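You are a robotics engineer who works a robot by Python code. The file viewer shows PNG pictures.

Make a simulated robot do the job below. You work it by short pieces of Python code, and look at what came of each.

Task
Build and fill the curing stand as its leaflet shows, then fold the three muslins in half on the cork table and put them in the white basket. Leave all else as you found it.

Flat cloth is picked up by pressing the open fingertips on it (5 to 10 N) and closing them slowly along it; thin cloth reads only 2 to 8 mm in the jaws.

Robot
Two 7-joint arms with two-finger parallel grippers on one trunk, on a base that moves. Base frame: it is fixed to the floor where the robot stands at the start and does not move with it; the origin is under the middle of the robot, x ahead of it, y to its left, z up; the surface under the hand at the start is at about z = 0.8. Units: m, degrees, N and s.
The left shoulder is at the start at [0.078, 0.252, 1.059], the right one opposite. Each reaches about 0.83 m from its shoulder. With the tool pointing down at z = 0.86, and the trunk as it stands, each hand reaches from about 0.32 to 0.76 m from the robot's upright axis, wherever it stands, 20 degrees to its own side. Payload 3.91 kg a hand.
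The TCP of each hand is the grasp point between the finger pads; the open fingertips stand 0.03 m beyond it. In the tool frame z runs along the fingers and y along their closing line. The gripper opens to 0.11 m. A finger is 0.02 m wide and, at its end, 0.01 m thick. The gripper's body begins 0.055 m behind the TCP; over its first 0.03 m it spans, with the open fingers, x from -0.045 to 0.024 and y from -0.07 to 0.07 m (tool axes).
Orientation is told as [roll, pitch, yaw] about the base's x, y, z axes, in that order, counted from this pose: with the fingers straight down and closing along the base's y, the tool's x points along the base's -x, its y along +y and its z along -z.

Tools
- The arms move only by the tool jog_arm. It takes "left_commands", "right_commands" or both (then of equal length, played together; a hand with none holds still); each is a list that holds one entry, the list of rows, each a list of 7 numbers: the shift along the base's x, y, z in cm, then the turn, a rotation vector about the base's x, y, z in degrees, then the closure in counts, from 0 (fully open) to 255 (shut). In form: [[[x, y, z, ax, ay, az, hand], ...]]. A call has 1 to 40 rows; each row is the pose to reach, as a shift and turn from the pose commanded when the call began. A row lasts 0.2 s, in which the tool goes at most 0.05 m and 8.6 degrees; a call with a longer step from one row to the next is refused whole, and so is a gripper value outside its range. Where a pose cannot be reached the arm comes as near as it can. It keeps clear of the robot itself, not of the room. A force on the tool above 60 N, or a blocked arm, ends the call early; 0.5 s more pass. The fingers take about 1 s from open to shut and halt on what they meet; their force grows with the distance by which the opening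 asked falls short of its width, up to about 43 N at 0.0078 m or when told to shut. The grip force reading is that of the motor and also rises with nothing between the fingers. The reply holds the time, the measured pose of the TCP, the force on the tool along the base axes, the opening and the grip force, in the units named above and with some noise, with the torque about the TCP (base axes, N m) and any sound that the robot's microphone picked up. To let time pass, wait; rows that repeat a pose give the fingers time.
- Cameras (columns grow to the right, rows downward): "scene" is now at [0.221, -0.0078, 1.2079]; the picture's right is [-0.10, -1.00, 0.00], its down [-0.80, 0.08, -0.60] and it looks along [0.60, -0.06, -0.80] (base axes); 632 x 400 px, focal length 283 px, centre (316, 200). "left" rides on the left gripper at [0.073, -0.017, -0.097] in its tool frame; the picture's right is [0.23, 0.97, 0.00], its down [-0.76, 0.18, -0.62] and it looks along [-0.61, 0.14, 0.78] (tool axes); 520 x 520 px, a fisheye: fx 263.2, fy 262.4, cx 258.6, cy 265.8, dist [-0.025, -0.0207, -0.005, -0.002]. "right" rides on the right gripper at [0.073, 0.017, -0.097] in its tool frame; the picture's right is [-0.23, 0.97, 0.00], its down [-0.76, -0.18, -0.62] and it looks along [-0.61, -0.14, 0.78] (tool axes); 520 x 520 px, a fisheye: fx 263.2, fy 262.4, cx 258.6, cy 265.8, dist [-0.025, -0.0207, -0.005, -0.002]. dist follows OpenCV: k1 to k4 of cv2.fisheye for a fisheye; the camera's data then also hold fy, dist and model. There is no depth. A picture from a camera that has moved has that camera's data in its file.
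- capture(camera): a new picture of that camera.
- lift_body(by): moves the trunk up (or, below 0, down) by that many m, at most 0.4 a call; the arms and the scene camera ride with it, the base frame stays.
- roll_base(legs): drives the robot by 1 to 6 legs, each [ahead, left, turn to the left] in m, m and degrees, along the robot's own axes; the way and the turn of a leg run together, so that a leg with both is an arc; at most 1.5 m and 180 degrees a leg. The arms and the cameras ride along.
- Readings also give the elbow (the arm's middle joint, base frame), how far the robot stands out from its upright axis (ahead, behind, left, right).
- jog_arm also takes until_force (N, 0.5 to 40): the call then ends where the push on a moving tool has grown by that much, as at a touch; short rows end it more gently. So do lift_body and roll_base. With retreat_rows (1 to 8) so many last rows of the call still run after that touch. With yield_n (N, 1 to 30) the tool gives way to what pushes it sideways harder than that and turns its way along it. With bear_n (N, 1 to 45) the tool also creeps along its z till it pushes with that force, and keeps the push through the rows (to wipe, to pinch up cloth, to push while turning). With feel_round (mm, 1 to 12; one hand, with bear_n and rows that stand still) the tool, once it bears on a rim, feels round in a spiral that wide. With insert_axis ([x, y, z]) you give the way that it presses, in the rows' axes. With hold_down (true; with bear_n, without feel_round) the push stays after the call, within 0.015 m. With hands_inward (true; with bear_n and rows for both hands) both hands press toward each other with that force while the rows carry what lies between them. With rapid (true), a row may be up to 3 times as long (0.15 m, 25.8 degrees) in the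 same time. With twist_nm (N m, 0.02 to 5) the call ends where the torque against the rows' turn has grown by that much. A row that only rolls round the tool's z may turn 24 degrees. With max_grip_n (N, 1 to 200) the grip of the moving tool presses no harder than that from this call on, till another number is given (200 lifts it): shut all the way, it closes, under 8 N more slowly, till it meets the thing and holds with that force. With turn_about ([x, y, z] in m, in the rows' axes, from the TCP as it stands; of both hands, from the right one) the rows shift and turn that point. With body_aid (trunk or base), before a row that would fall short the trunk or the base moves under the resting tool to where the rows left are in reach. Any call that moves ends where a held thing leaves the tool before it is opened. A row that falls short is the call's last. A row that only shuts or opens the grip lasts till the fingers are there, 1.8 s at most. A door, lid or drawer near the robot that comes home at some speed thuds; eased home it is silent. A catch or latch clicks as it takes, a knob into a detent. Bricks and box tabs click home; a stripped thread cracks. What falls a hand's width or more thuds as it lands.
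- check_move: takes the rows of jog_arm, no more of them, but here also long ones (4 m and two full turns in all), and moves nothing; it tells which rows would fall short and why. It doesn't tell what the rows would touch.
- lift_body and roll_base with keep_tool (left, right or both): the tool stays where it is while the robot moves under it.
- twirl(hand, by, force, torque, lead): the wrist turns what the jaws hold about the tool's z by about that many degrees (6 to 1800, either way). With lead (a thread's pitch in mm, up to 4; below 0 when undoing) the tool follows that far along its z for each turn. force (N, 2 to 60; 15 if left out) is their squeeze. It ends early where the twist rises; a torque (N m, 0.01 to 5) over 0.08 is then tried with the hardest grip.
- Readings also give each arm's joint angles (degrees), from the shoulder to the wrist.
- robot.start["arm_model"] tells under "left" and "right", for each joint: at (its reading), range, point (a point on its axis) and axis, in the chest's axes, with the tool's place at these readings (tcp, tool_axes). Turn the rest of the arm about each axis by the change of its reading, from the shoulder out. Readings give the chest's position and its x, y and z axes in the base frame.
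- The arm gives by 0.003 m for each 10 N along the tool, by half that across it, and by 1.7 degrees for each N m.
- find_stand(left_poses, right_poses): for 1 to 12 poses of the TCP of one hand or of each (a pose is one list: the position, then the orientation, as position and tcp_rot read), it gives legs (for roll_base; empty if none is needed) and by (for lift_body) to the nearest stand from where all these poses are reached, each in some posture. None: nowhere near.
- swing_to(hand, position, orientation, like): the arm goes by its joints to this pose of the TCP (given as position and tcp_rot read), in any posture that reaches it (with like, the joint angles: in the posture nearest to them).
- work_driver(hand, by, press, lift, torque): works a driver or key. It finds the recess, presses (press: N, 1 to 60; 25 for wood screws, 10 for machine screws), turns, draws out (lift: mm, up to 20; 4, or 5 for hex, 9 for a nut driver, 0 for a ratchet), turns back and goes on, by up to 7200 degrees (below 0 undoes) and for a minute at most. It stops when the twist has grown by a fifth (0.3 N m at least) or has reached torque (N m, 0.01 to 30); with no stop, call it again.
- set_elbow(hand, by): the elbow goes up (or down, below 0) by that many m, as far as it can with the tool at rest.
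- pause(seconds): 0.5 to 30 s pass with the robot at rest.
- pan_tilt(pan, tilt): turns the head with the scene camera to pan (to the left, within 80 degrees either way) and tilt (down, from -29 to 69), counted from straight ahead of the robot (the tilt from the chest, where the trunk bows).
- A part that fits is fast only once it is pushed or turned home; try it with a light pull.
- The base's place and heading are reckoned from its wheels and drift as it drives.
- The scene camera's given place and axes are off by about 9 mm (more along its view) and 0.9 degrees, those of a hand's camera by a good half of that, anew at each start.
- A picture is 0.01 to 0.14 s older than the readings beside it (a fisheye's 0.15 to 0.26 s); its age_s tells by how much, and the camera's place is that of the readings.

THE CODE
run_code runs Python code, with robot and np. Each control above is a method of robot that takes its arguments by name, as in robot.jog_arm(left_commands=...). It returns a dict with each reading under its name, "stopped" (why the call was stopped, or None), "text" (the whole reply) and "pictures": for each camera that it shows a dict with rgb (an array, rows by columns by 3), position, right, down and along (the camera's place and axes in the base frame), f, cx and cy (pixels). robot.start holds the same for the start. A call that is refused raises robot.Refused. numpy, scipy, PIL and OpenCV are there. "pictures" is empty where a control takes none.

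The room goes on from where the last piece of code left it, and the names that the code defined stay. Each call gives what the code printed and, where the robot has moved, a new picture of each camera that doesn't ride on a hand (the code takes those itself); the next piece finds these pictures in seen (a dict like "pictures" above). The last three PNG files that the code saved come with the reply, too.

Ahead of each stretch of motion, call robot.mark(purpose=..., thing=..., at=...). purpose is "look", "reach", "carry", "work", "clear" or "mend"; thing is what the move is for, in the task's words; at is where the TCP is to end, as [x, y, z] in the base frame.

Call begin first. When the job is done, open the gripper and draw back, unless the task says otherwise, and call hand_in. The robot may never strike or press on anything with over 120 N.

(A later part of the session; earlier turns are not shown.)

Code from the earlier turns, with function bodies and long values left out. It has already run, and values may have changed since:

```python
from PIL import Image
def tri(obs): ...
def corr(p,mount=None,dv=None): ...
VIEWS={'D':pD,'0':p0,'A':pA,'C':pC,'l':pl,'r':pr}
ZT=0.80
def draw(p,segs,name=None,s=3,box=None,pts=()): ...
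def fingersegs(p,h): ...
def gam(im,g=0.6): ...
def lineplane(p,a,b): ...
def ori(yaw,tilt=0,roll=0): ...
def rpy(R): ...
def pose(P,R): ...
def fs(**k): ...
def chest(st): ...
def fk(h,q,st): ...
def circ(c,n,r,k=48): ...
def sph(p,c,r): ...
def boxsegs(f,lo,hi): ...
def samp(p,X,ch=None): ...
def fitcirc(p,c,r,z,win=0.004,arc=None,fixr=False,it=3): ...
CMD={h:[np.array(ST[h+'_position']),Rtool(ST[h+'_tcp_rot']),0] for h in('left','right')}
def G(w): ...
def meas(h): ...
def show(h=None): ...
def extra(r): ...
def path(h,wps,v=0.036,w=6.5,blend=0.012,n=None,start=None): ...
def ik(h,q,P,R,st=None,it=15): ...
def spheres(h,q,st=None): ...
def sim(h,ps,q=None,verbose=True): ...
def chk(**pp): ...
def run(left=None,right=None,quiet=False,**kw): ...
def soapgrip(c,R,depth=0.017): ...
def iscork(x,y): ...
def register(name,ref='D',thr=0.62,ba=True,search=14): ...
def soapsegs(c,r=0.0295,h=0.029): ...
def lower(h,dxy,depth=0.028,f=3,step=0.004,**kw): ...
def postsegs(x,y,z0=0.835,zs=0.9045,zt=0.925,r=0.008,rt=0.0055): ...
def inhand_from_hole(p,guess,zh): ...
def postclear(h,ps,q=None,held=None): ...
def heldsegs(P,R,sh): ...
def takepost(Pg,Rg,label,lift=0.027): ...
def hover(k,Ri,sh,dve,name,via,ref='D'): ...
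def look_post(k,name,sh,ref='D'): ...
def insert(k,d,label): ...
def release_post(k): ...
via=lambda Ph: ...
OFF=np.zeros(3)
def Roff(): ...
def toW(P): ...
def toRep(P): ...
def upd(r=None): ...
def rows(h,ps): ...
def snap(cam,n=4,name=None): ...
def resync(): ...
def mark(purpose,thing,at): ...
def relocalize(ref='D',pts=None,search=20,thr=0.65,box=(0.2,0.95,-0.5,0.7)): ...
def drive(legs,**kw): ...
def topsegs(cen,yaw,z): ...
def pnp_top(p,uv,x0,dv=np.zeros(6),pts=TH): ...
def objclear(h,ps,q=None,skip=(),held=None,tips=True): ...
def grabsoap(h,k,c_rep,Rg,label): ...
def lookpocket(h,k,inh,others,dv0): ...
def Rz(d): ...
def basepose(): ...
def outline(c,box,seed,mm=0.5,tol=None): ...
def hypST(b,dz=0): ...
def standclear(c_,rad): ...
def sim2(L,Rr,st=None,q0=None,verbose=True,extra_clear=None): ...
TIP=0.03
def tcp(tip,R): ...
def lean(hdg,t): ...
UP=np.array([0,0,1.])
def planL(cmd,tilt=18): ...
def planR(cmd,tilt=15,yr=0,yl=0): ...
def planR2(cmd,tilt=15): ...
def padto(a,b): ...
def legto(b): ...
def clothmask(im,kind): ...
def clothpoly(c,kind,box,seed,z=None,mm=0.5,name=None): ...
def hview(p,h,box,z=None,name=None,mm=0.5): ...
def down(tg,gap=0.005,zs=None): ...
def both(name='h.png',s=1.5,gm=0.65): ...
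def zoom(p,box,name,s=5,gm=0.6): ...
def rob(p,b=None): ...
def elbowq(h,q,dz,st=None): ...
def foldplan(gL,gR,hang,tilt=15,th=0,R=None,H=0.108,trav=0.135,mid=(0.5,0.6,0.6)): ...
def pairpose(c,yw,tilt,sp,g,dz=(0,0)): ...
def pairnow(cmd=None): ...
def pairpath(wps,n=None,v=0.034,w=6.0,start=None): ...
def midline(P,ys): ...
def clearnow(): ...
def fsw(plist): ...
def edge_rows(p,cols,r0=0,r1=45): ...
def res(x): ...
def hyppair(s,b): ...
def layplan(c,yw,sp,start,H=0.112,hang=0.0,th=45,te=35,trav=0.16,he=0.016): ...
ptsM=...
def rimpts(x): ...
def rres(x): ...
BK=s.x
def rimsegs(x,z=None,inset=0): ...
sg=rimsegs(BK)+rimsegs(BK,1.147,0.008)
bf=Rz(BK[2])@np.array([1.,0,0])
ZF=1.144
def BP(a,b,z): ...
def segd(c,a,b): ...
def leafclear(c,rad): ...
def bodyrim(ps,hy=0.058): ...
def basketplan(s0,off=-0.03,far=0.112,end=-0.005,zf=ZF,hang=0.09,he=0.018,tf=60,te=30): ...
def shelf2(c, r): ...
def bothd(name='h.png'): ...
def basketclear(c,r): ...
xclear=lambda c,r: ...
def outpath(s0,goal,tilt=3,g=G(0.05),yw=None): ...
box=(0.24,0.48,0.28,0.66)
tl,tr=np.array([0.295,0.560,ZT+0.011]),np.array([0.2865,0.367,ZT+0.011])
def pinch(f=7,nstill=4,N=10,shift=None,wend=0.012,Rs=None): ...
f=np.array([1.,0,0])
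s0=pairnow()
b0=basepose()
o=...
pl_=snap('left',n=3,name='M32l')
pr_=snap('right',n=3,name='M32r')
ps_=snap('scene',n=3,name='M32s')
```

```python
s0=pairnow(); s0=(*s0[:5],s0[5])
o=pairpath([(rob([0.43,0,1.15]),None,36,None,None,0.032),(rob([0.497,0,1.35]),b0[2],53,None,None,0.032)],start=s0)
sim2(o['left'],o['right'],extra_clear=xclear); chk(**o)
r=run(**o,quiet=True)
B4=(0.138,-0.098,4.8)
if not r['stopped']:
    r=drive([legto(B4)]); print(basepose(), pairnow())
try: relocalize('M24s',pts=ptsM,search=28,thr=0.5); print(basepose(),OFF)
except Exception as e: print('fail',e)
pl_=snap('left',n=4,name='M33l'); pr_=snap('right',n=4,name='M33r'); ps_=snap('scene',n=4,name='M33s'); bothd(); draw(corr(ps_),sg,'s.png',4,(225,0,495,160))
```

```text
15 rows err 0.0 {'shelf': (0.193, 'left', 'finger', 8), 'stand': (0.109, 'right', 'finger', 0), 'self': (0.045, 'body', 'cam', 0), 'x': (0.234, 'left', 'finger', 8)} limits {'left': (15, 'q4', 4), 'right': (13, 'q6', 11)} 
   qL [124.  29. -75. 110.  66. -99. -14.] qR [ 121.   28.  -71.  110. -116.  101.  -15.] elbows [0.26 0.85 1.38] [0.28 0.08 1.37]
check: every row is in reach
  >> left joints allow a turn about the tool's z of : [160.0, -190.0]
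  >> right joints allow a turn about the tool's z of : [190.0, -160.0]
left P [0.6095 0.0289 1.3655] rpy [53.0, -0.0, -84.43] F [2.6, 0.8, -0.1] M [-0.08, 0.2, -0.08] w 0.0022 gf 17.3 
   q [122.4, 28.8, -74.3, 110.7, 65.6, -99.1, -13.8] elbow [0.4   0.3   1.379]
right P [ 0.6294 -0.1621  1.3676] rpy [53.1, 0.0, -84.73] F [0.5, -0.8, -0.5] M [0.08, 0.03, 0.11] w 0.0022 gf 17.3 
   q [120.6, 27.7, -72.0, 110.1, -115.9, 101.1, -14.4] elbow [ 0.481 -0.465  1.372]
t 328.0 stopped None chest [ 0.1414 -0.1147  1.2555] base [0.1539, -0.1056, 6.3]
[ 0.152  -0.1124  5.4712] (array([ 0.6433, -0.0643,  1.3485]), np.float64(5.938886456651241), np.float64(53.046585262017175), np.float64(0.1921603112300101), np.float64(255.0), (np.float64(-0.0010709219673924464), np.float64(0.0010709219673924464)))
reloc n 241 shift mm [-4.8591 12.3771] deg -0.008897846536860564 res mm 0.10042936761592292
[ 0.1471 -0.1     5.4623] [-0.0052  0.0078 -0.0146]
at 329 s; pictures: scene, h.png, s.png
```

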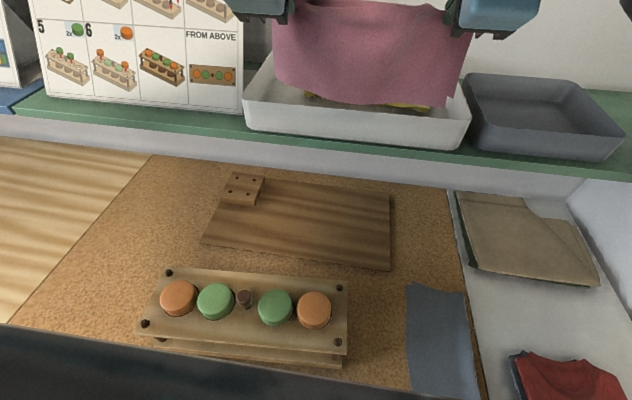

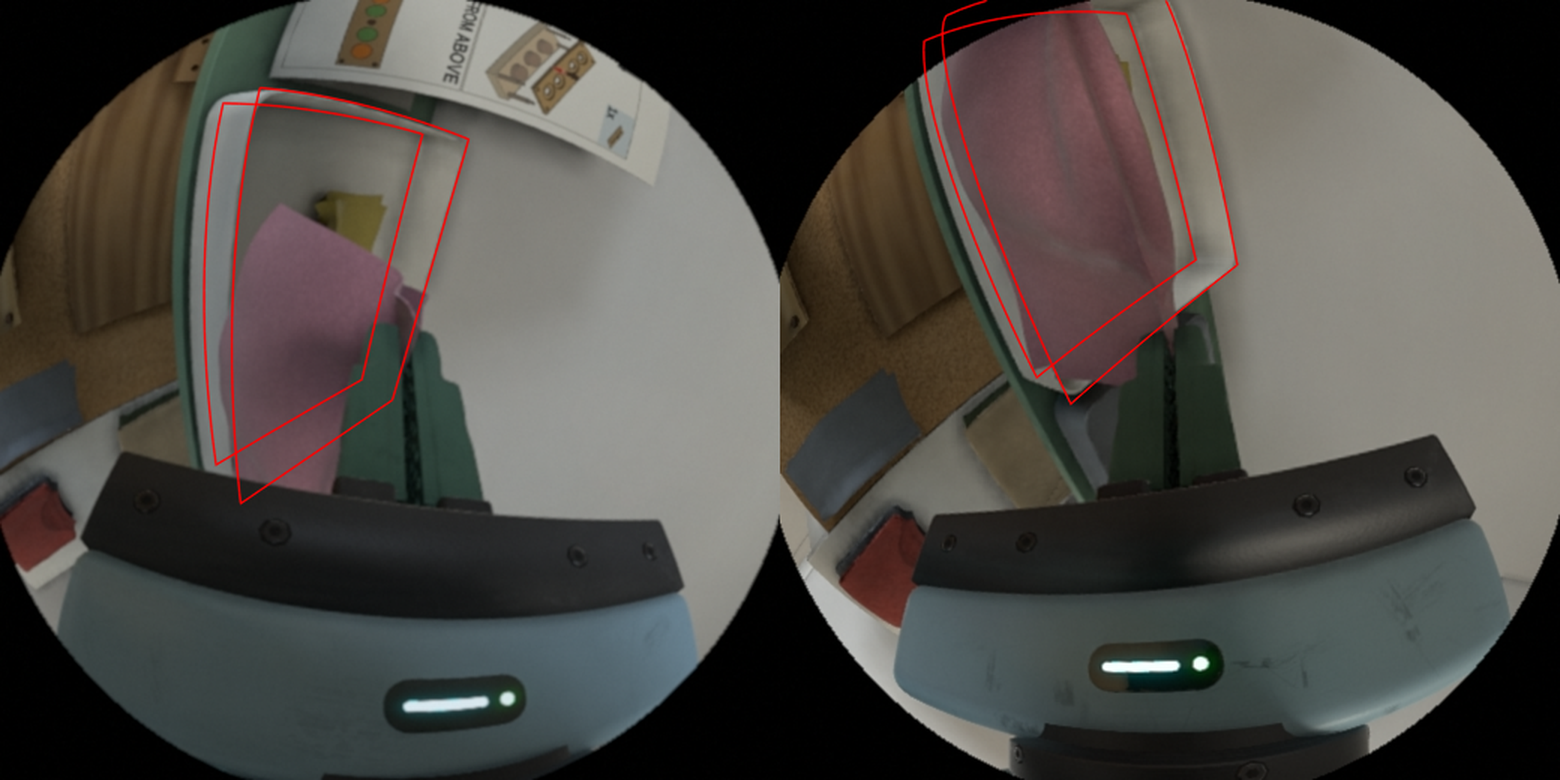

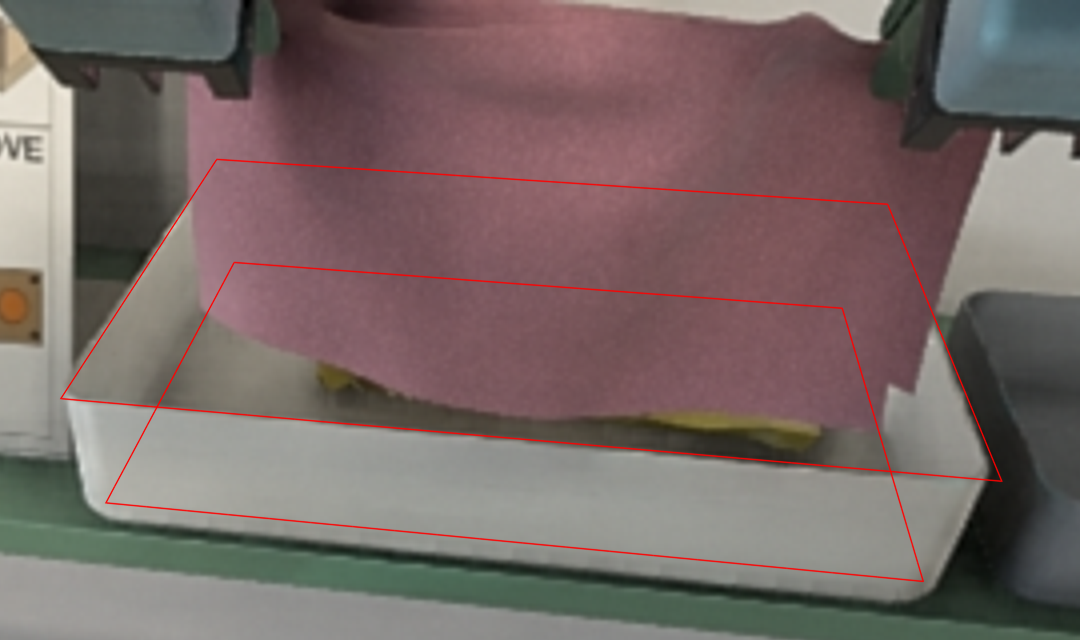

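```python
def basketplan(s0,off=-0.022,far=0.112,end=-0.037,h0=0.118,h1=0.087,he=0.031,tf=60,te=31):
    yw=BK[2]
    go=pairpath([(BP(-0.06,off,1.342),yw,56,None,None,0.032),(BP(far-0.025,off,ZF+h0+0.045),None,tf,None,None,0.028),(BP(far,off,ZF+h0),None,tf,None,None,0.016)],start=s0); e=pairpath.end
    dn=pairpath([(BP(far-0.08,off,ZF+h1),None,tf-14,None,None,0.02),(BP(end,off,ZF+he),None,te,None,None,0.015)],start=e,w=4); e=pairpath.end
    rel=[pairpose(e[0]-bf*0.014*k/3+UP*0.012*k/3,e[1],e[2],e[3],G(0.008+0.040*k/3),dz=e[5]) for k in(1,2,3)]
    return go,dn,{h:[p_[h] for p_ in rel] for h in go}
resync(); s0=pairnow(); s0=(*s0[:5],(0,0))
go,dn,rel=basketplan(s0)
q=sim2(go['left'],go['right'],extra_clear=leafclear); q=sim2(dn['left']+rel['left'],dn['right']+rel['right'],q0=q,extra_clear=leafclear)
cl_=[]
for h in go: print(h,bodyrim(go[h]),bodyrim(dn[h]+rel[h]),bodyrim(dn[h]+rel[h],0.07)); cl_.append(bodyrim(dn[h]+rel[h])[0])
chk(left=go['left']+dn['left']+rel['left'],right=go['right']+dn['right']+rel['right'])
if min(cl_)>0.012:
    mark('carry','pink muslin',dn['left'][-1][0])
    r=run(left=go['left']+dn['left'],right=go['right']+dn['right'])
pl_=snap('left',n=4,name='M34l'); pr_=snap('right',n=4,name='M34r'); ps_=snap('scene',n=4,name='M34s'); both(gm=0.8)
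box=(0.68,0.96,-0.24,0.12)
Image.fromarray(np.hstack([hview(pl_,'left',box,ZF+0.012,mm=0.5),hview(pr_,'right',box,ZF+0.012,mm=0.5)])).save('b.png')
```

```text
14 rows err 0.0 {'shelf': (0.098, 'right', 'body', 13), 'stand': (0.299, 'left', 'elbow', 13), 'self': (0.046, 'body', 'cam', 13), 'x': (0.029, 'left', 'cam', 13)} limits {'left': (17, 'q6', 0), 'right': (16, 'q6', 0)} 
   qL [109.   6. -83.  46.  49. -57. -40.] qR [ 107.   12.  -81.   52. -133.   59.  -41.] elbows [0.46 0.19 1.31] [ 0.51 -0.36  1.3 ]
15 rows err 0.0002 {'shelf': (0.027, 'left', 'finger', 12), 'stand': (0.288, 'left', 'elbow', 11), 'self': (0.046, 'body', 'cam', 14), 'x': (0.03, 'left', 'cam', 0)} limits {'left': (27, 'q6', 14), 'right': (26, 'q6', 14)} 
   qL [107.  18. -80.  79.  68. -88. -31.] qR [ 105.   23.  -78.   83. -113.   89.  -32.] elbows [0.44 0.26 1.3 ] [ 0.5  -0.42  1.29]
left (0.056, 13, [-0.01, -0.016, 0.03]) (0.017, 11, [-0.045, -0.058, -0.055]) (0.01, 11, [-0.045, -0.07, -0.055])
right (0.056, 13, [-0.01, -0.016, 0.03]) (0.017, 11, [-0.045, -0.058, -0.055]) (0.01, 11, [-0.045, -0.07, -0.055])
check: every row is in reach
  >> left joints allow a turn about the tool's z of : [140.0, -250.0]
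  >> right joints allow a turn about the tool's z of : [230.0, -140.0]
left P [0.7465 0.0349 1.2006] rpy [30.9, 0.2, -85.04] F [1.6, 0.2, 0.0] M [-0.02, 0.15, -0.01] w 0.0022 gf 17.3 
   q [105.8, 16.8, -80.3, 75.1, 67.0, -86.0, -33.5] elbow [0.448 0.249 1.294]
right P [ 0.763  -0.1562  1.2007] rpy [31.2, -0.1, -84.84] F [0.1, 0.0, -0.3] M [0.02, 0.0, 0.03] w 0.0022 gf 17.3 
   q [104.4, 22.2, -78.3, 79.5, -114.0, 87.1, -34.1] elbow [ 0.507 -0.418  1.287]
t 334.9 stopped None chest [ 0.1367 -0.1024  1.2557] base [0.154, -0.1057, 6.3]
at 335 s; pictures: scene, h.png, b.png
```

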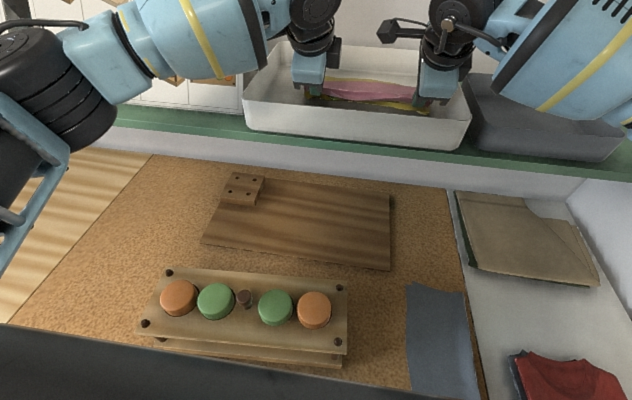

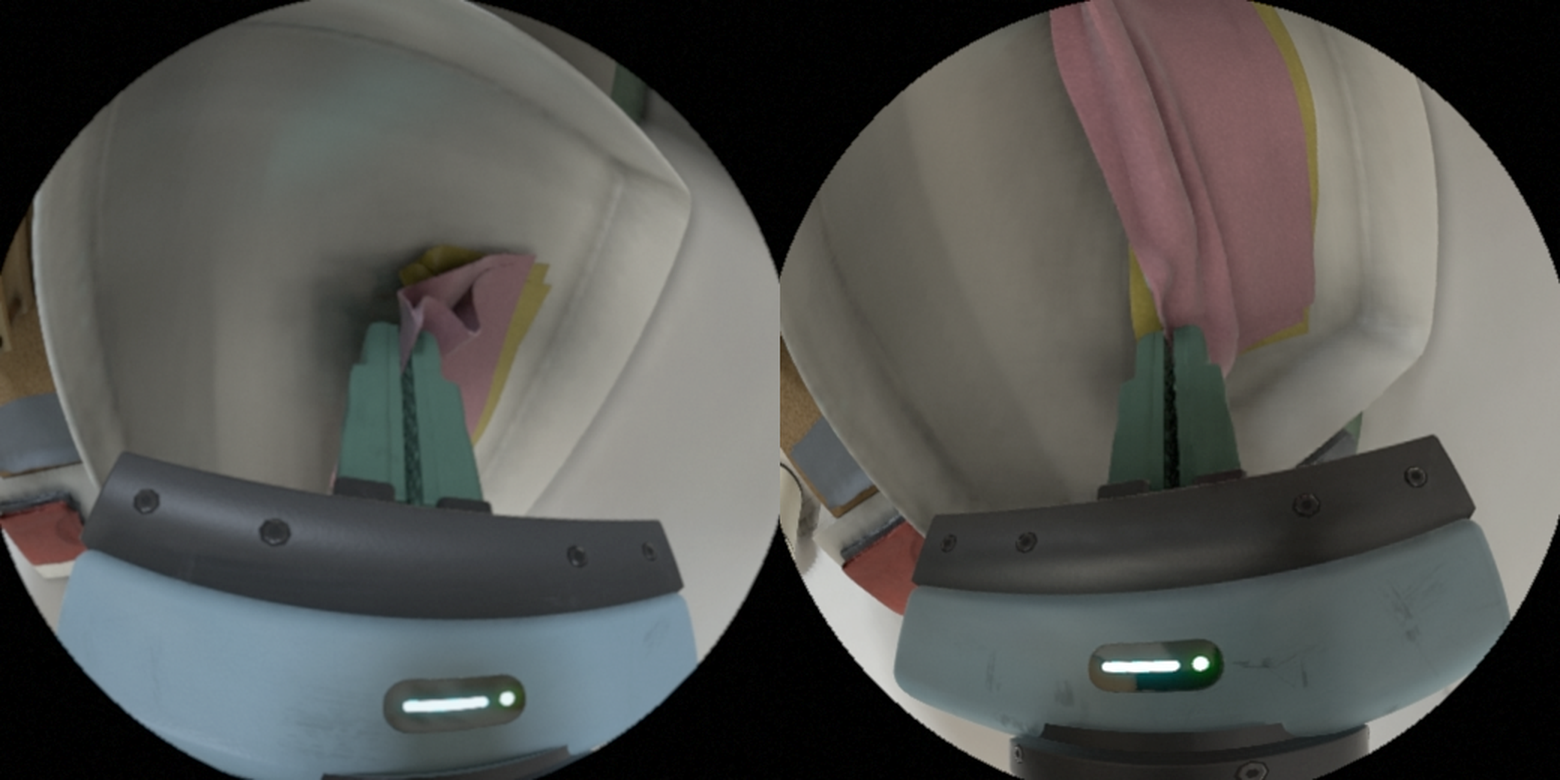

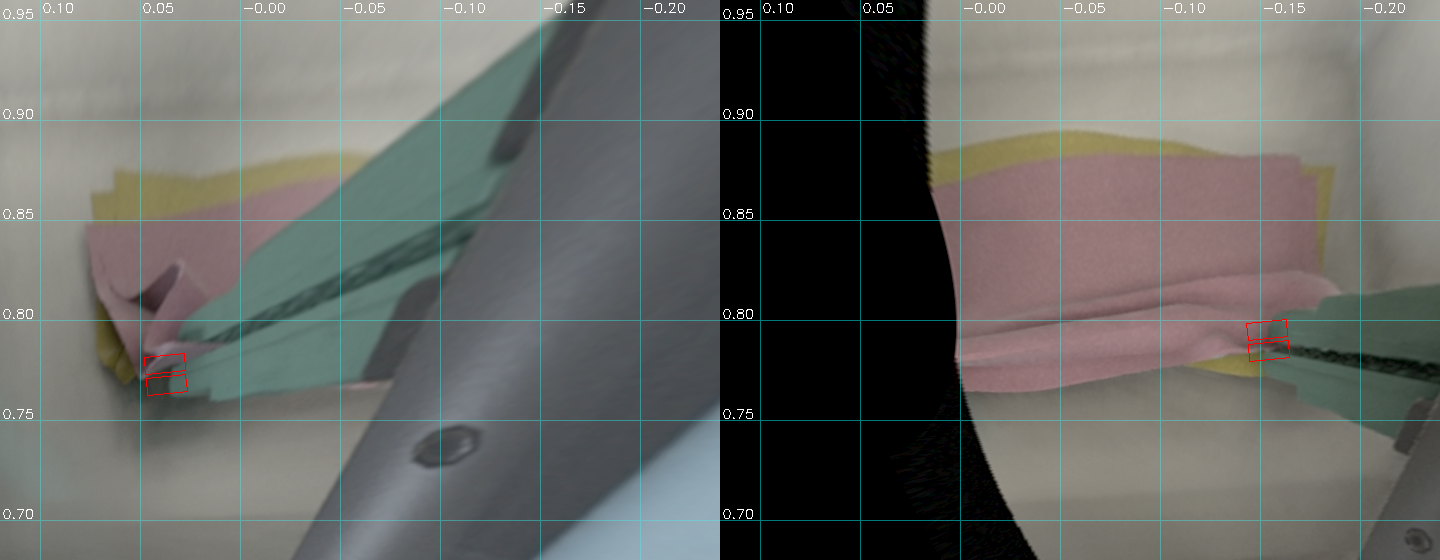

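```python
mark('clear','pink muslin',rel['left'][-1][0])
r=run(**rel)
pl_=snap('left',n=4,name='M35l'); pr_=snap('right',n=4,name='M35r'); ps_=snap('scene',n=4,name='M35s'); both(gm=0.8)
Image.fromarray(np.hstack([hview(pl_,'left',box,ZF+0.012,mm=0.5),hview(pr_,'right',box,ZF+0.012,mm=0.5)])).save('b.png'); zoom(ps_,(280,50,450,130),'s.png',7,1.0)
```

```text
>> left joints allow a turn about the tool's z of : [140.0, -250.0]
  >> right joints allow a turn about the tool's z of : [230.0, -140.0]
left P [0.7327 0.034  1.2125] rpy [30.9, 0.2, -85.04] F [1.5, 0.2, -0.3] M [-0.02, 0.14, -0.01] w 0.0485 gf 0.1 
   q [106.8, 17.9, -79.6, 78.5, 67.7, -88.1, -31.8] elbow [0.446 0.256 1.3  ]
right P [ 0.7489 -0.1578  1.2124] rpy [31.3, -0.1, -84.84] F [0.3, -0.7, 0.0] M [0.1, 0.05, 0.06] w 0.0474 gf 0.2 
   q [105.4, 23.4, -77.7, 82.9, -113.2, 89.1, -32.4] elbow [ 0.505 -0.425  1.292]
t 336.0 stopped None chest [ 0.1366 -0.1024  1.2557] base [0.154, -0.1057, 6.3]
at 336 s; pictures: scene, h.png, b.png, s.png
```

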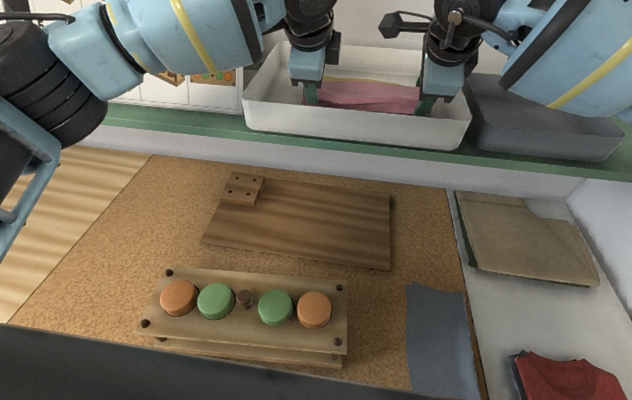

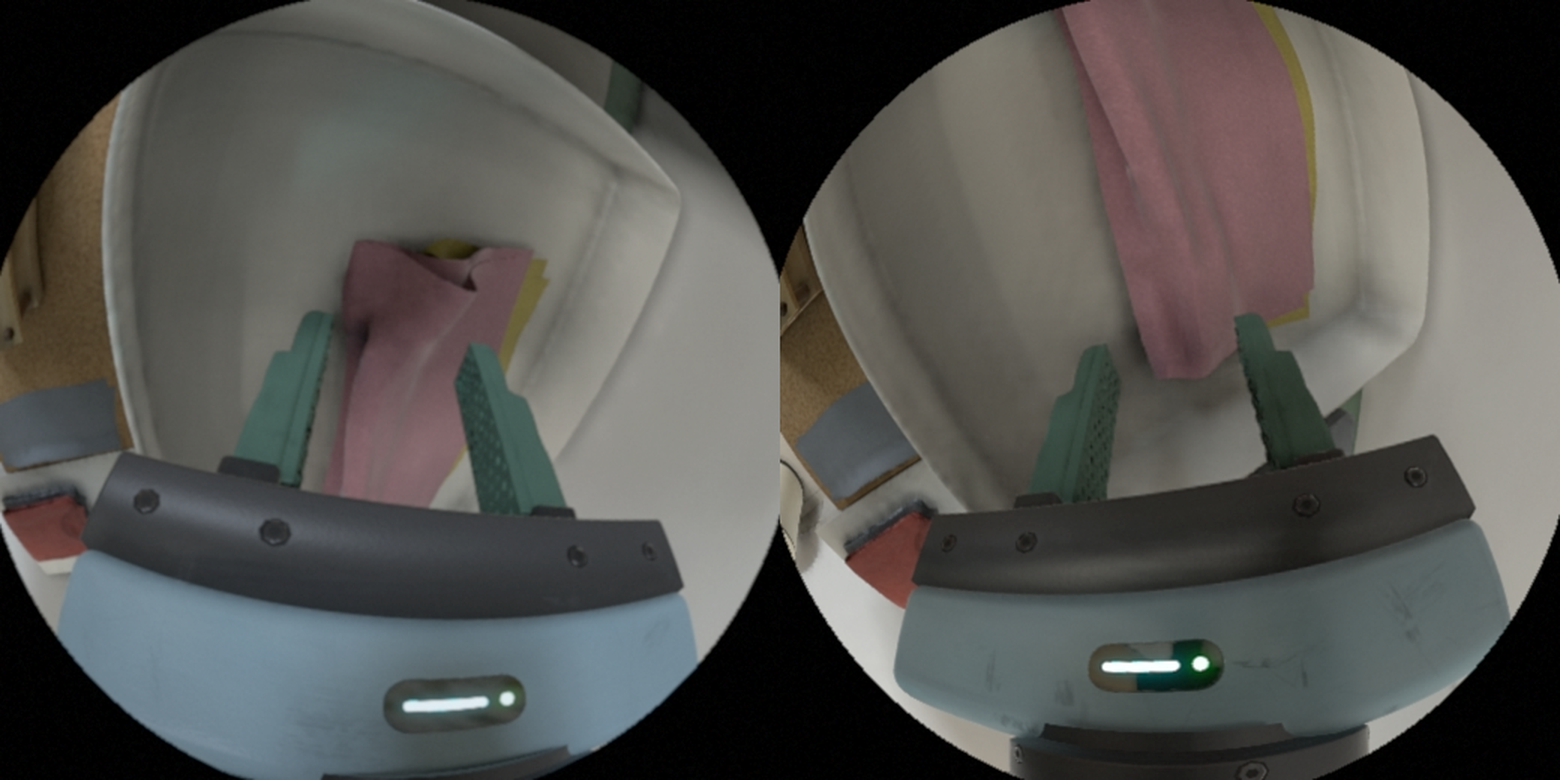

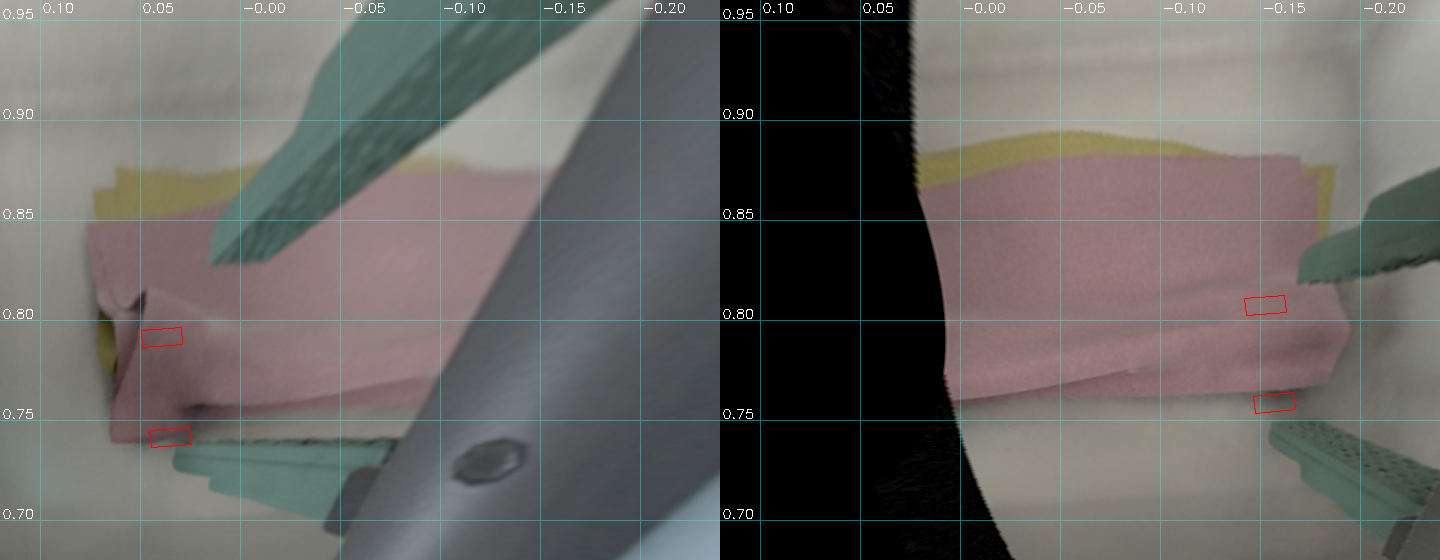

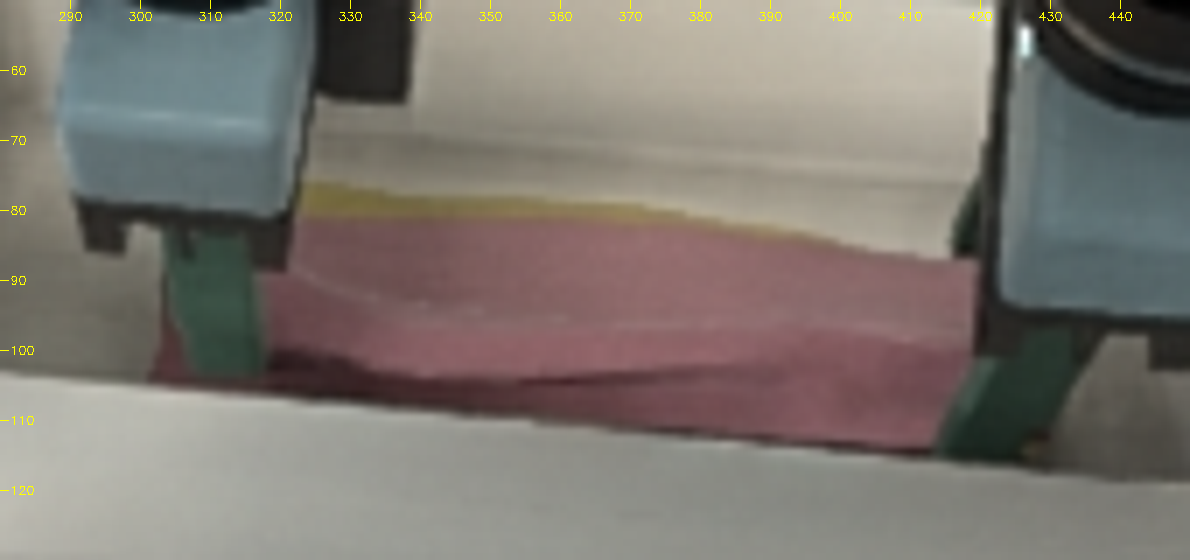

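```python
c1,c2=corr(VIEWS['M29l']),corr(VIEWS['M29r']); bb=np.array([-0.0208,0.457,0])
for nm,a,b_ in(('hipL',(110,185),(868,187)),('hipR',(120,325),(905,305)),('kneeL',(232,157),(983,125)),('kneeR',(215,262),(1013,237))):
    P_,e_=tri([(c1,a[0]/1.5,a[1]/1.5),(c2,(b_[0]-780)/1.5,b_[1]/1.5)]); print(nm,P_-bb,e_)
s0=pairnow(); b0=basepose(); print(s0,b0)
cB=np.array([0.475,-0.3445,ZT+0.004]); ywB=-87.4
def wallclear(c,r): return min(c[1]+0.78+0.077*(0.3-c[0])-r, xclear(c,r))
for b in[(0.08,-0.15,-30),(0.08,-0.12,-35),(0.07,-0.10,-40),(0.09,-0.18,-25),(0.06,-0.14,-32)]:
    st,cmd,back=hypST(b); c0=s0[0]; print(b)
    goal=rob([0.42,0,1.04])
    ou=pairpath([(c0+UP*0.035-bf*0.01,None,None,None,None,0.022),(np.array([*(c0-bf*0.06)[:2],1.27]),None,38,None,None,0.03),(np.array([0.60,c0[1]-0.012,1.25]),None,38,None,None),(goal,b0[2]-15,5,0.196,G(0.04))],start=s0); e=pairpath.end
    q=sim2(ou['left'],ou['right'],extra_clear=wallclear,verbose=b[2]==-30)
    e1=hyppair(e,b)
    d1=pairpath([(cB+UP*0.06,ywB,0,0.196,None),(cB,None,None,None,None,0.014)],start=e1); e2=pairpath.end
    q2=sim2(d1['left'],d1['right'],st,q,extra_clear=wallclear)
    u1=pairpath([(cB+UP*0.13+[-0.01,0.04,0],None,0,None,255),(rob([0.43,0,1.12],b),b[2]-15,25,None,None),(rob([0.495,0,1.35],b),b[2],53,None,None)],start=e2)
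    q3=sim2(u1['left'],u1['right'],st,q2,extra_clear=wallclear)
```

```text
hipL [-0.0344  0.0924  0.689 ] [1.5, 1.5]
hipR [ 0.011  -0.0901  0.7493] [7.7, 7.7]
kneeL [0.1018 0.1109 0.5411] [2.0, 2.0]
kneeR [ 0.0609 -0.1076  0.4521] [0.5, 0.5]
(array([ 0.7558, -0.0604,  1.187 ]), np.float64(5.089177498901732), np.float64(31.0), np.float64(0.1921603118135407), 144.0, (np.float64(0.0), np.float64(-0.0))) [ 0.1472 -0.1001  5.4623]
(0.08, -0.15, -30)
15 rows err 0.0001 {'shelf': (0.003, 'left', 'body', 14), 'stand': (0.13, 'right', 'finger', 14), 'self': (0.046, 'body', 'cam', 6), 'x': (0.005, 'left', 'body', 14)} limits {'left': (13, 'q6', 7), 'right': (10, 'q6', 8)} 
   qL [ 94.  29. -82. 103.  82. -94. -31.] qR [ 91.  29. -80. 114. -99.  99.   8.] elbows [0.42 0.31 1.23] [ 0.5  -0.46  1.21]
14 rows err 0.0002 {'shelf': (0.048, 'left', 'cam', 4), 'stand': (0.121, 'left', 'elbow', 13), 'self': (0.05, 'body', 'cam', 13), 'x': (0.053, 'left', 'elbow', 0)} limits {'left': (22, 'q6', 0), 'right': (16, 'q6', 0)} 
   qL [ 77.  11. -93.  59.  75. -73. -97.] qR [  68.   17.  -92.   96. -122.   83.   49.] elbows [ 0.5  -0.06  1.13] [ 0.17 -0.57  1.08]
21 rows err 0.0001 {'shelf': (0.023, 'left', 'cam', 5), 'stand': (0.128, 'left', 'elbow', 0), 'self': (0.05, 'body', 'cam', 20), 'x': (0.036, 'left', 'cam', 6)} limits {'left': (14, 'q6', 19), 'right': (6, 'q6', 10)} 
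   qL [ 120.   28.  -72.  110.   64. -101.  -15.] qR [ 120.   28.  -71.  110. -116.  102.  -15.] elbows [0.52 0.04 1.37] [ 0.14 -0.63  1.37]
(0.08, -0.12, -35)
13 rows err 0.0002 {'shelf': (0.052, 'left', 'fore', 6), 'stand': (0.123, 'left', 'elbow', 12), 'self': (0.05, 'body', 'cam', 12), 'x': (0.04, 'left', 'elbow', 0)} limits {'left': (22, 'q6', 0), 'right': (16, 'q6', 0)} 
   qL [ 77.  13. -93.  59.  75. -72. -94.] qR [  69.   15.  -91.   91. -120.   82.   42.] elbows [ 0.51 -0.06  1.13] [ 0.14 -0.54  1.08]
21 rows err 0.0001 {'shelf': (0.025, 'left', 'cam', 5), 'stand': (0.13, 'left', 'elbow', 0), 'self': (0.05, 'body', 'cam', 20), 'x': (0.032, 'left', 'elbow', 8)} limits {'left': (14, 'q6', 19), 'right': (6, 'q6', 14)} 
   qL [ 120.   28.  -72.  110.   64. -101.  -15.] qR [ 120.   28.  -71.  110. -116.  101.  -15.] elbows [0.54 0.03 1.37] [ 0.1  -0.6   1.37]
(0.07, -0.1, -40)
12 rows err 0.0002 {'shelf': (0.052, 'left', 'fore', 6), 'stand': (0.125, 'left', 'elbow', 11), 'self': (0.05, 'body', 'cam', 11), 'x': (0.041, 'left', 'elbow', 1)} limits {'left': (23, 'q6', 0), 'right': (16, 'q6', 0)} 
   qL [ 77.  17. -92.  58.  76. -72. -93.] qR [  70.   10.  -91.   84. -118.   81.   34.] elbows [ 0.51 -0.05  1.13] [ 0.12 -0.51  1.09]
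20 rows err 0.0001 {'shelf': (0.029, 'left', 'cam', 5), 'stand': (0.133, 'left', 'elbow', 0), 'self': (0.05, 'body', 'cam', 19), 'x': (0.029, 'left', 'elbow', 7)} limits {'left': (14, 'q6', 18), 'right': (7, 'q6', 14)} 
   qL [ 120.   28.  -72.  110.   64. -101.  -15.] qR [ 120.   28.  -71.  110. -116.  101.  -15.] elbows [0.54 0.01 1.37] [ 0.05 -0.58  1.37]
(0.09, -0.18, -25)
14 rows err 0.0002 {'shelf': (0.04, 'left', 'cam', 4), 'stand': (0.119, 'left', 'elbow', 13), 'self': (0.05, 'body', 'cam', 13), 'x': (0.054, 'left', 'cam', 3)} limits {'left': (22, 'q6', 0), 'right': (16, 'q6', 0)} 
   qL [ 77.  10. -94.  62.  74. -73. -97.] qR [  66.   19.  -92.  102. -123.   84.   58.] elbows [ 0.5  -0.06  1.13] [ 0.2  -0.6   1.07]
22 rows err 0.0001 {'shelf': (0.018, 'left', 'cam', 6), 'stand': (0.126, 'left', 'elbow', 0), 'self': (0.05, 'body', 'cam', 21), 'x': (0.031, 'left', 'cam', 6)} limits {'left': (14, 'q6', 20), 'right': (6, 'q6', 11)} 
   qL [ 120.   28.  -71.  110.   64. -101.  -15.] qR [ 120.   28.  -71.  110. -116.  102.  -15.] elbows [0.52 0.05 1.37] [ 0.19 -0.65  1.37]
(0.06, -0.14, -32)
13 rows err 0.0002 {'shelf': (0.058, 'left', 'cam', 4), 'stand': (0.12, 'left', 'elbow', 12), 'self': (0.05, 'body', 'cam', 12), 'x': (0.067, 'left', 'elbow', 0)} limits {'left': (22, 'q6', 0), 'right': (16, 'q6', 0)} 
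   qL [  77.   11.  -92.   54.   76.  -72. -100.] qR [  69.   13.  -91.   89. -120.   82.   44.] elbows [ 0.48 -0.06  1.13] [ 0.15 -0.55  1.08]
21 rows err 0.0001 {'shelf': (0.026, 'left', 'cam', 5), 'stand': (0.126, 'left', 'elbow', 0), 'self': (0.05, 'body', 'cam', 20), 'x': (0.043, 'left', 'cam', 6)} limits {'left': (14, 'q6', 19), 'right': (6, 'q6', 14)} 
   qL [ 120.   28.  -72.  110.   64. -101.  -15.] qR [ 120.   28.  -71.  110. -116.  101.  -15.] elbows [0.51 0.03 1.37] [ 0.11 -0.62  1.37]
at 336 s; pictures: none, as the robot has not moved
```

```python
B6=(0.07,-0.12,-35); c0=s0[0]; goal=rob([0.345,-0.01,1.04])
ou=pairpath([(c0+UP*0.035-bf*0.008,None,None,None,None,0.022),(np.array([*(c0-bf*0.055)[:2],1.272]),None,38,None,None,0.028),(np.array([0.595,c0[1]-0.012,1.255]),None,38,None,None),(np.array([0.525,c0[1]-0.016,1.15]),b0[2]-4,20,None,None),(goal,b0[2]-12,4,0.196,G(0.04))],start=s0); e=pairpath.end
q=sim2(ou['left'],ou['right'],extra_clear=wallclear); print([bodyrim(ou[h]) for h in ou]); chk(**ou)
st,cmd,back=hypST(B6); e1=hyppair(e,B6); print(e1)
# sweep of the drive
for t_ in(0.25,0.5,0.75,1.0):
    b=tuple(b0+(np.array(B6)-b0)*t_); st_,_,_=hypST(b); pp=pairpose(*hyppair(e,b)[:5]); sim2([pp['left']],[pp['right']],st_,q,extra_clear=wallclear)
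d1=pairpath([(cB+UP*0.11+[-0.02,0.0,0],ywB+10,0,0.196,None),(cB+UP*0.035,ywB,None,None,None,0.025)],start=e1)
q2=sim2(d1['left'],d1['right'],st,q,extra_clear=wallclear)
```

```text
16 rows err 0.0001 {'shelf': (0.037, 'left', 'finger', 0), 'stand': (0.096, 'left', 'finger', 15), 'self': (0.046, 'body', 'cam', 10), 'x': (0.03, 'left', 'body', 0)} limits {'left': (12, 'q6', 8), 'right': (9, 'q6', 10)} 
   qL [ 93.  30. -82. 119.  84. -96. -15.] qR [ 90.  33. -79. 128. -96. 100.  16.] elbows [0.42 0.32 1.22] [ 0.49 -0.48  1.21]
[(0.028, 0, [-0.01, -0.04, -0.02]), (0.02, 15, [-0.045, 0.058, -0.055])]
check: every row is in reach
(array([ 0.3469, -0.3261,  1.04  ]), np.float64(-47.0), np.float64(4.0), np.float64(0.196), np.float64(162.0), (np.float64(0.0), np.float64(-0.0)))
1 rows err 0.0001 {'shelf': (0.091, 'left', 'body', 0), 'stand': (0.094, 'left', 'finger', 0), 'self': (0.05, 'body', 'cam', 0), 'x': (0.095, 'left', 'body', 0)} limits {'left': (19, 'q6', 0), 'right': (15, 'q6', 0)} 
   qL [ 93.  30. -82. 119.  84. -96. -15.] qR [ 90.  33. -79. 128. -96. 100.  16.] elbows [0.47 0.26 1.22] [ 0.4  -0.54  1.21]
1 rows err 0.0001 {'shelf': (0.092, 'left', 'elbow', 0), 'stand': (0.103, 'left', 'finger', 0), 'self': (0.05, 'body', 'cam', 0), 'x': (0.086, 'left', 'elbow', 0)} limits {'left': (19, 'q6', 0), 'right': (15, 'q6', 0)} 
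   qL [ 93.  30. -82. 119.  84. -96. -15.] qR [ 90.  33. -79. 128. -96. 100.  16.] elbows [0.51 0.19 1.22] [ 0.3  -0.58  1.21]
1 rows err 0.0001 {'shelf': (0.074, 'left', 'elbow', 0), 'stand': (0.136, 'left', 'finger', 0), 'self': (0.05, 'body', 'cam', 0), 'x': (0.053, 'left', 'elbow', 0)} limits {'left': (19, 'q6', 0), 'right': (15, 'q6', 0)} 
   qL [ 93.  30. -82. 119.  84. -96. -15.] qR [ 90.  33. -79. 128. -96. 100.  16.] elbows [0.54 0.11 1.22] [ 0.19 -0.61  1.21]
1 rows err 0.0001 {'shelf': (0.069, 'left', 'elbow', 0), 'stand': (0.174, 'left', 'finger', 0), 'self': (0.05, 'body', 'cam', 0), 'x': (0.048, 'left', 'elbow', 0)} limits {'left': (19, 'q6', 0), 'right': (15, 'q6', 0)} 
   qL [ 93.  30. -82. 119.  84. -96. -15.] qR [ 90.  33. -79. 128. -96. 100.  16.] elbows [0.55 0.02 1.22] [ 0.08 -0.63  1.21]
11 rows err 0.0001 {'shelf': (0.059, 'left', 'elbow', 3), 'stand': (0.139, 'left', 'elbow', 10), 'self': (0.05, 'body', 'cam', 10), 'x': (0.047, 'left', 'elbow', 1)} limits {'left': (20, 'q6', 0), 'right': (15, 'q6', 0)} 
   qL [ 80.  15. -91.  61.  76. -76. -94.] qR [  72.   14.  -90.   93. -117.   85.   42.] elbows [ 0.51 -0.05  1.14] [ 0.14 -0.54  1.1 ]
at 336 s; pictures: scene
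```

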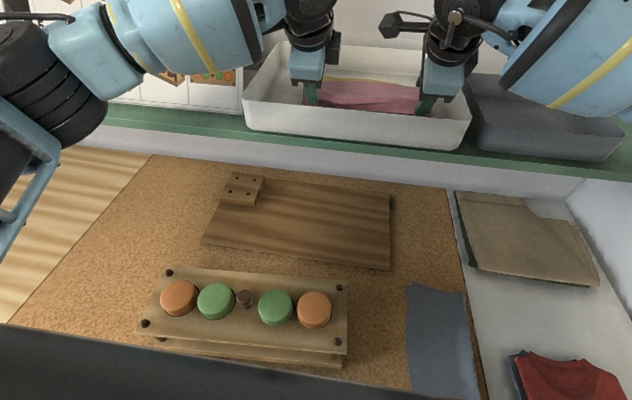

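```python
mark('clear','pink muslin',ou['left'][-1][0])
r=run(**ou,quiet=True)
ps_=snap('scene',n=4,name='M36s'); zoom(ps_,(280,50,450,130),'s.png',7,1.0)
mark('reach','blue muslin',[0.573,-0.34,ZT+0.033])
if not r['stopped']:
    r=drive([legto(B6)]); print(basepose(), pairnow())
ptsB=[(x,y) for x in np.arange(0.34,0.92,0.022) for y in np.arange(-0.35,-0.10,0.022) if (y>-0.215 and y<-0.12 and x<0.6) or (y<-0.21 and x>0.635)]
try: relocalize('M36s',pts=ptsB,search=28,thr=0.5); print(basepose(),OFF)
except Exception as e: print('fail',e)
pl_=snap('left',n=4,name='M37l'); pr_=snap('right',n=4,name='M37r'); both(gm=0.8); ps_=snap('scene',n=4,name='M37s')
box=(0.30,0.66,-0.42,-0.14)
Image.fromarray(np.hstack([hview(pl_,'left',box,ZT+0.005),hview(pr_,'right',box,ZT+0.005)])).save('b.png')
```

```text
>> left joints allow a turn about the tool's z of : [150.0, -190.0]
  >> right joints allow a turn about the tool's z of : [160.0, -180.0]
left P [ 0.4204 -0.2541  1.0697] rpy [4.2, 0.0, -136.04] F [-0.3, -0.4, -0.2] M [0.05, -0.05, 0.0] w 0.0403 gf 0.0 
   q [96.6, 30.5, -85.9, 118.7, 85.3, -92.4, -14.3] elbow [0.548 0.032 1.241]
right P [ 0.28   -0.3905  1.0694] rpy [4.1, 0.0, -136.14] F [0.4, 0.0, -0.6] M [0.02, 0.04, 0.01] w 0.0396 gf 0.1 
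   q [98.0, 33.4, -87.4, 127.7, -93.6, 93.3, 16.5] elbow [ 0.094 -0.634  1.247]
t 342.4 stopped None chest [ 0.0605 -0.1177  1.2559] base [0.077, -0.1294, -33.1]
[  0.0699  -0.1227 -33.9377] (array([ 0.3517, -0.3238,  1.0396]), np.float64(-45.852996464543686), np.float64(4.149961447979001), np.float64(0.19573072318127221), np.float64(162.0), (np.float64(0.00015189458559738966), np.float64(-0.00015189458559738966)))
reloc n 44 shift mm [ 1.5275 -7.5376] deg -1.0181241954729667 res mm 0.09371698098148418
[  0.0725  -0.1218 -34.9558] [-0.0003  0.01   -0.0324]
at 342 s; pictures: scene, s.png, h.png, b.png
```

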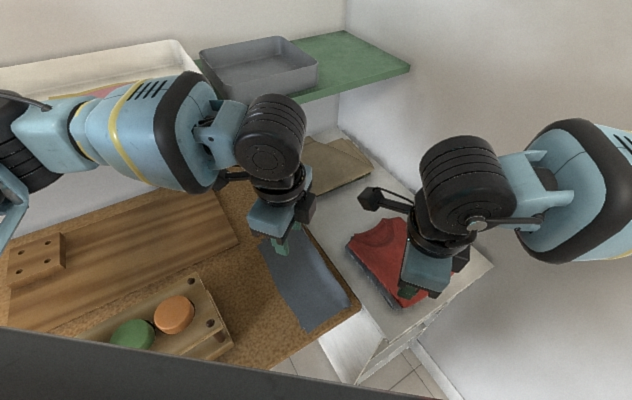

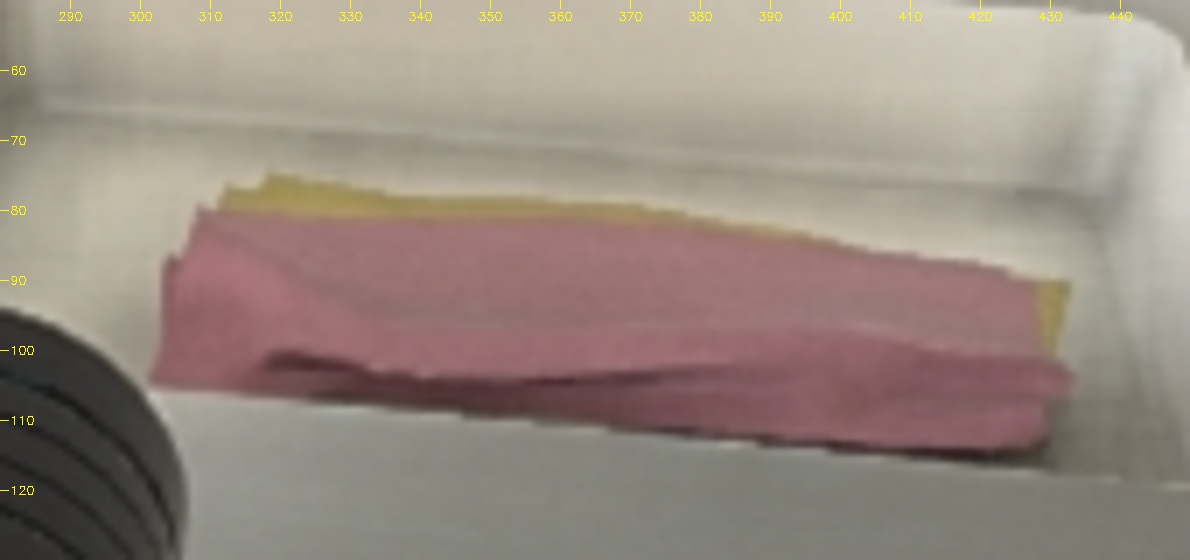

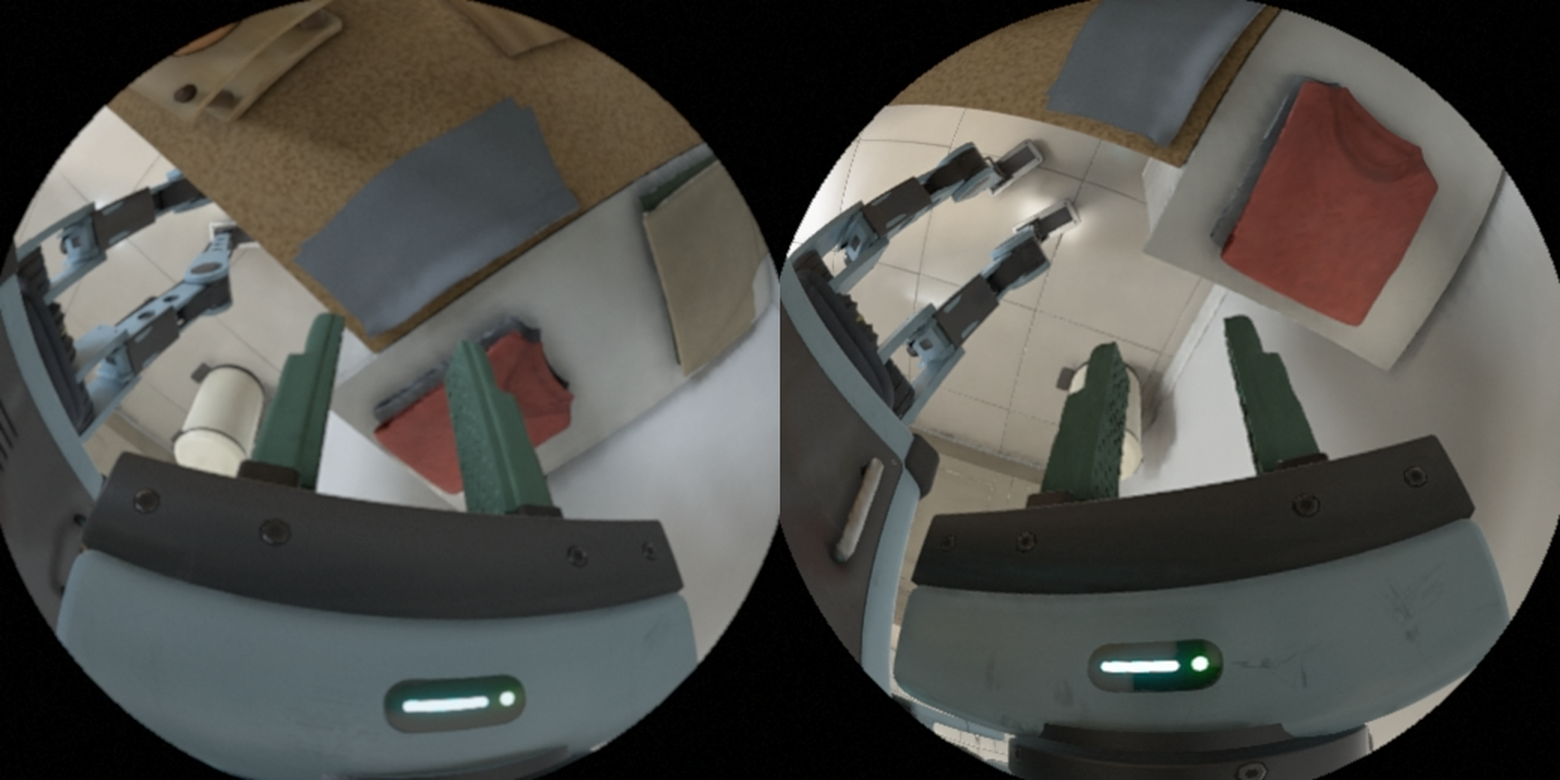

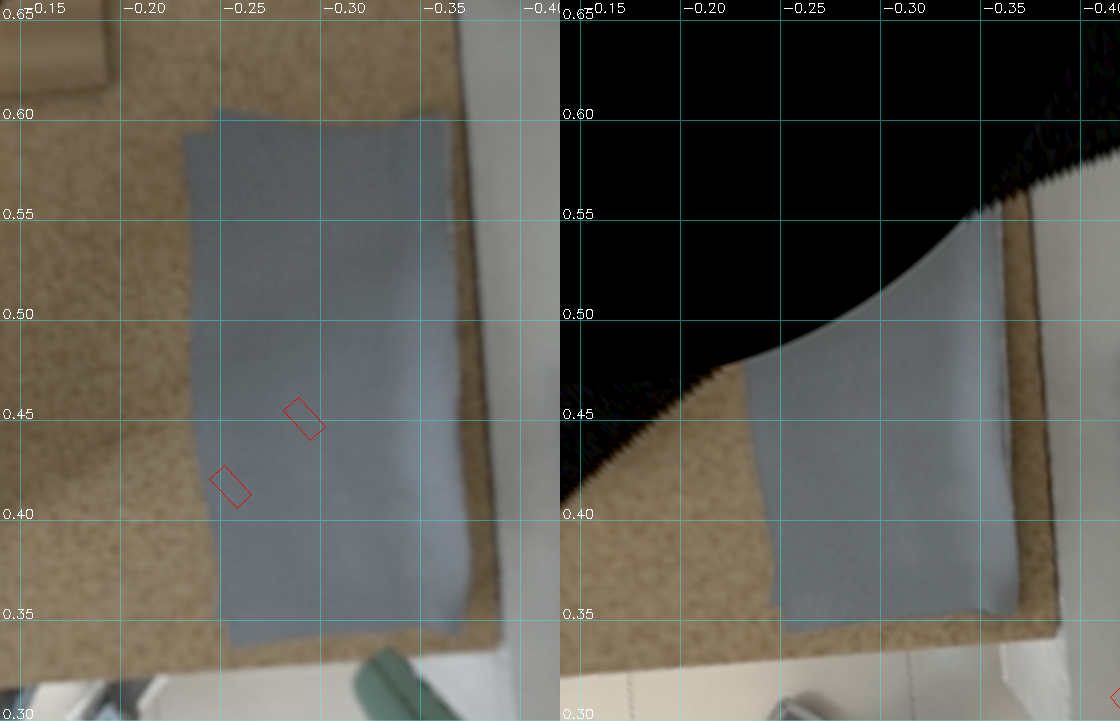

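```python
resync(); s0=pairnow(); cB=np.array([0.475,-0.3635,ZT+0.002]); ywB=-88.3
d1=pairpath([(cB+UP*0.10+[-0.022,0.005,0],ywB+10,2,0.194,None),(cB+UP*0.04,ywB,None,None,None,0.025),(cB+UP*0.018,None,None,None,None,0.012)],start=s0)
for h in d1: d1[h][-1]=pairpose(cB+UP*0.018,ywB,2,0.194,G(0.04))[h]
sim2(d1['left'],d1['right'],extra_clear=wallclear); chk(**d1)
mark('reach','blue muslin',d1['left'][-1][0])
r=run(**d1)
pl_=snap('left',n=4,name='M38l'); pr_=snap('right',n=4,name='M38r'); both(gm=0.7)
Image.fromarray(np.hstack([hview(pl_,'left',box,ZT+0.005),hview(pr_,'right',box,ZT+0.005)])).save('b.png')
```

```text
13 rows err 0.0002 {'shelf': (0.061, 'left', 'fore', 8), 'stand': (0.136, 'left', 'elbow', 12), 'self': (0.048, 'body', 'cam', 12), 'x': (0.046, 'left', 'elbow', 2)} limits {'left': (23, 'q6', 0), 'right': (17, 'q4', 0)} 
   qL [ 80.  12. -95.  56.  79. -70. -97.] qR [  77.   15.  -98.   91. -114.   79.   45.] elbows [ 0.5  -0.07  1.14] [ 0.15 -0.55  1.12]
check: every row is in reach
  >> left joints allow a turn about the tool's z of : [70.0, -270.0]
  >> right joints allow a turn about the tool's z of : [160.0, -220.0]
left P [ 0.5719 -0.3595  0.8524] rpy [2.0, -0.2, -178.36] F [0.0, -0.2, -0.3] M [0.04, -0.01, 0.0] w 0.0403 gf 0.1 
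   q [79.6, 11.4, -94.1, 55.6, 78.5, -70.9, -97.0] elbow [ 0.5   -0.069  1.139]
right P [ 0.3782 -0.3652  0.8524] rpy [1.9, -0.1, -178.36] F [0.0, 0.2, -0.3] M [-0.01, 0.01, 0.02] w 0.0396 gf 0.0 
   q [76.4, 14.7, -98.1, 91.3, -114.2, 78.8, 44.5] elbow [ 0.151 -0.553  1.121]
t 345.4 stopped None chest [ 0.0635 -0.1163  1.256 ] base [0.077, -0.1293, -33.2]
at 345 s; pictures: scene, h.png, b.png
```

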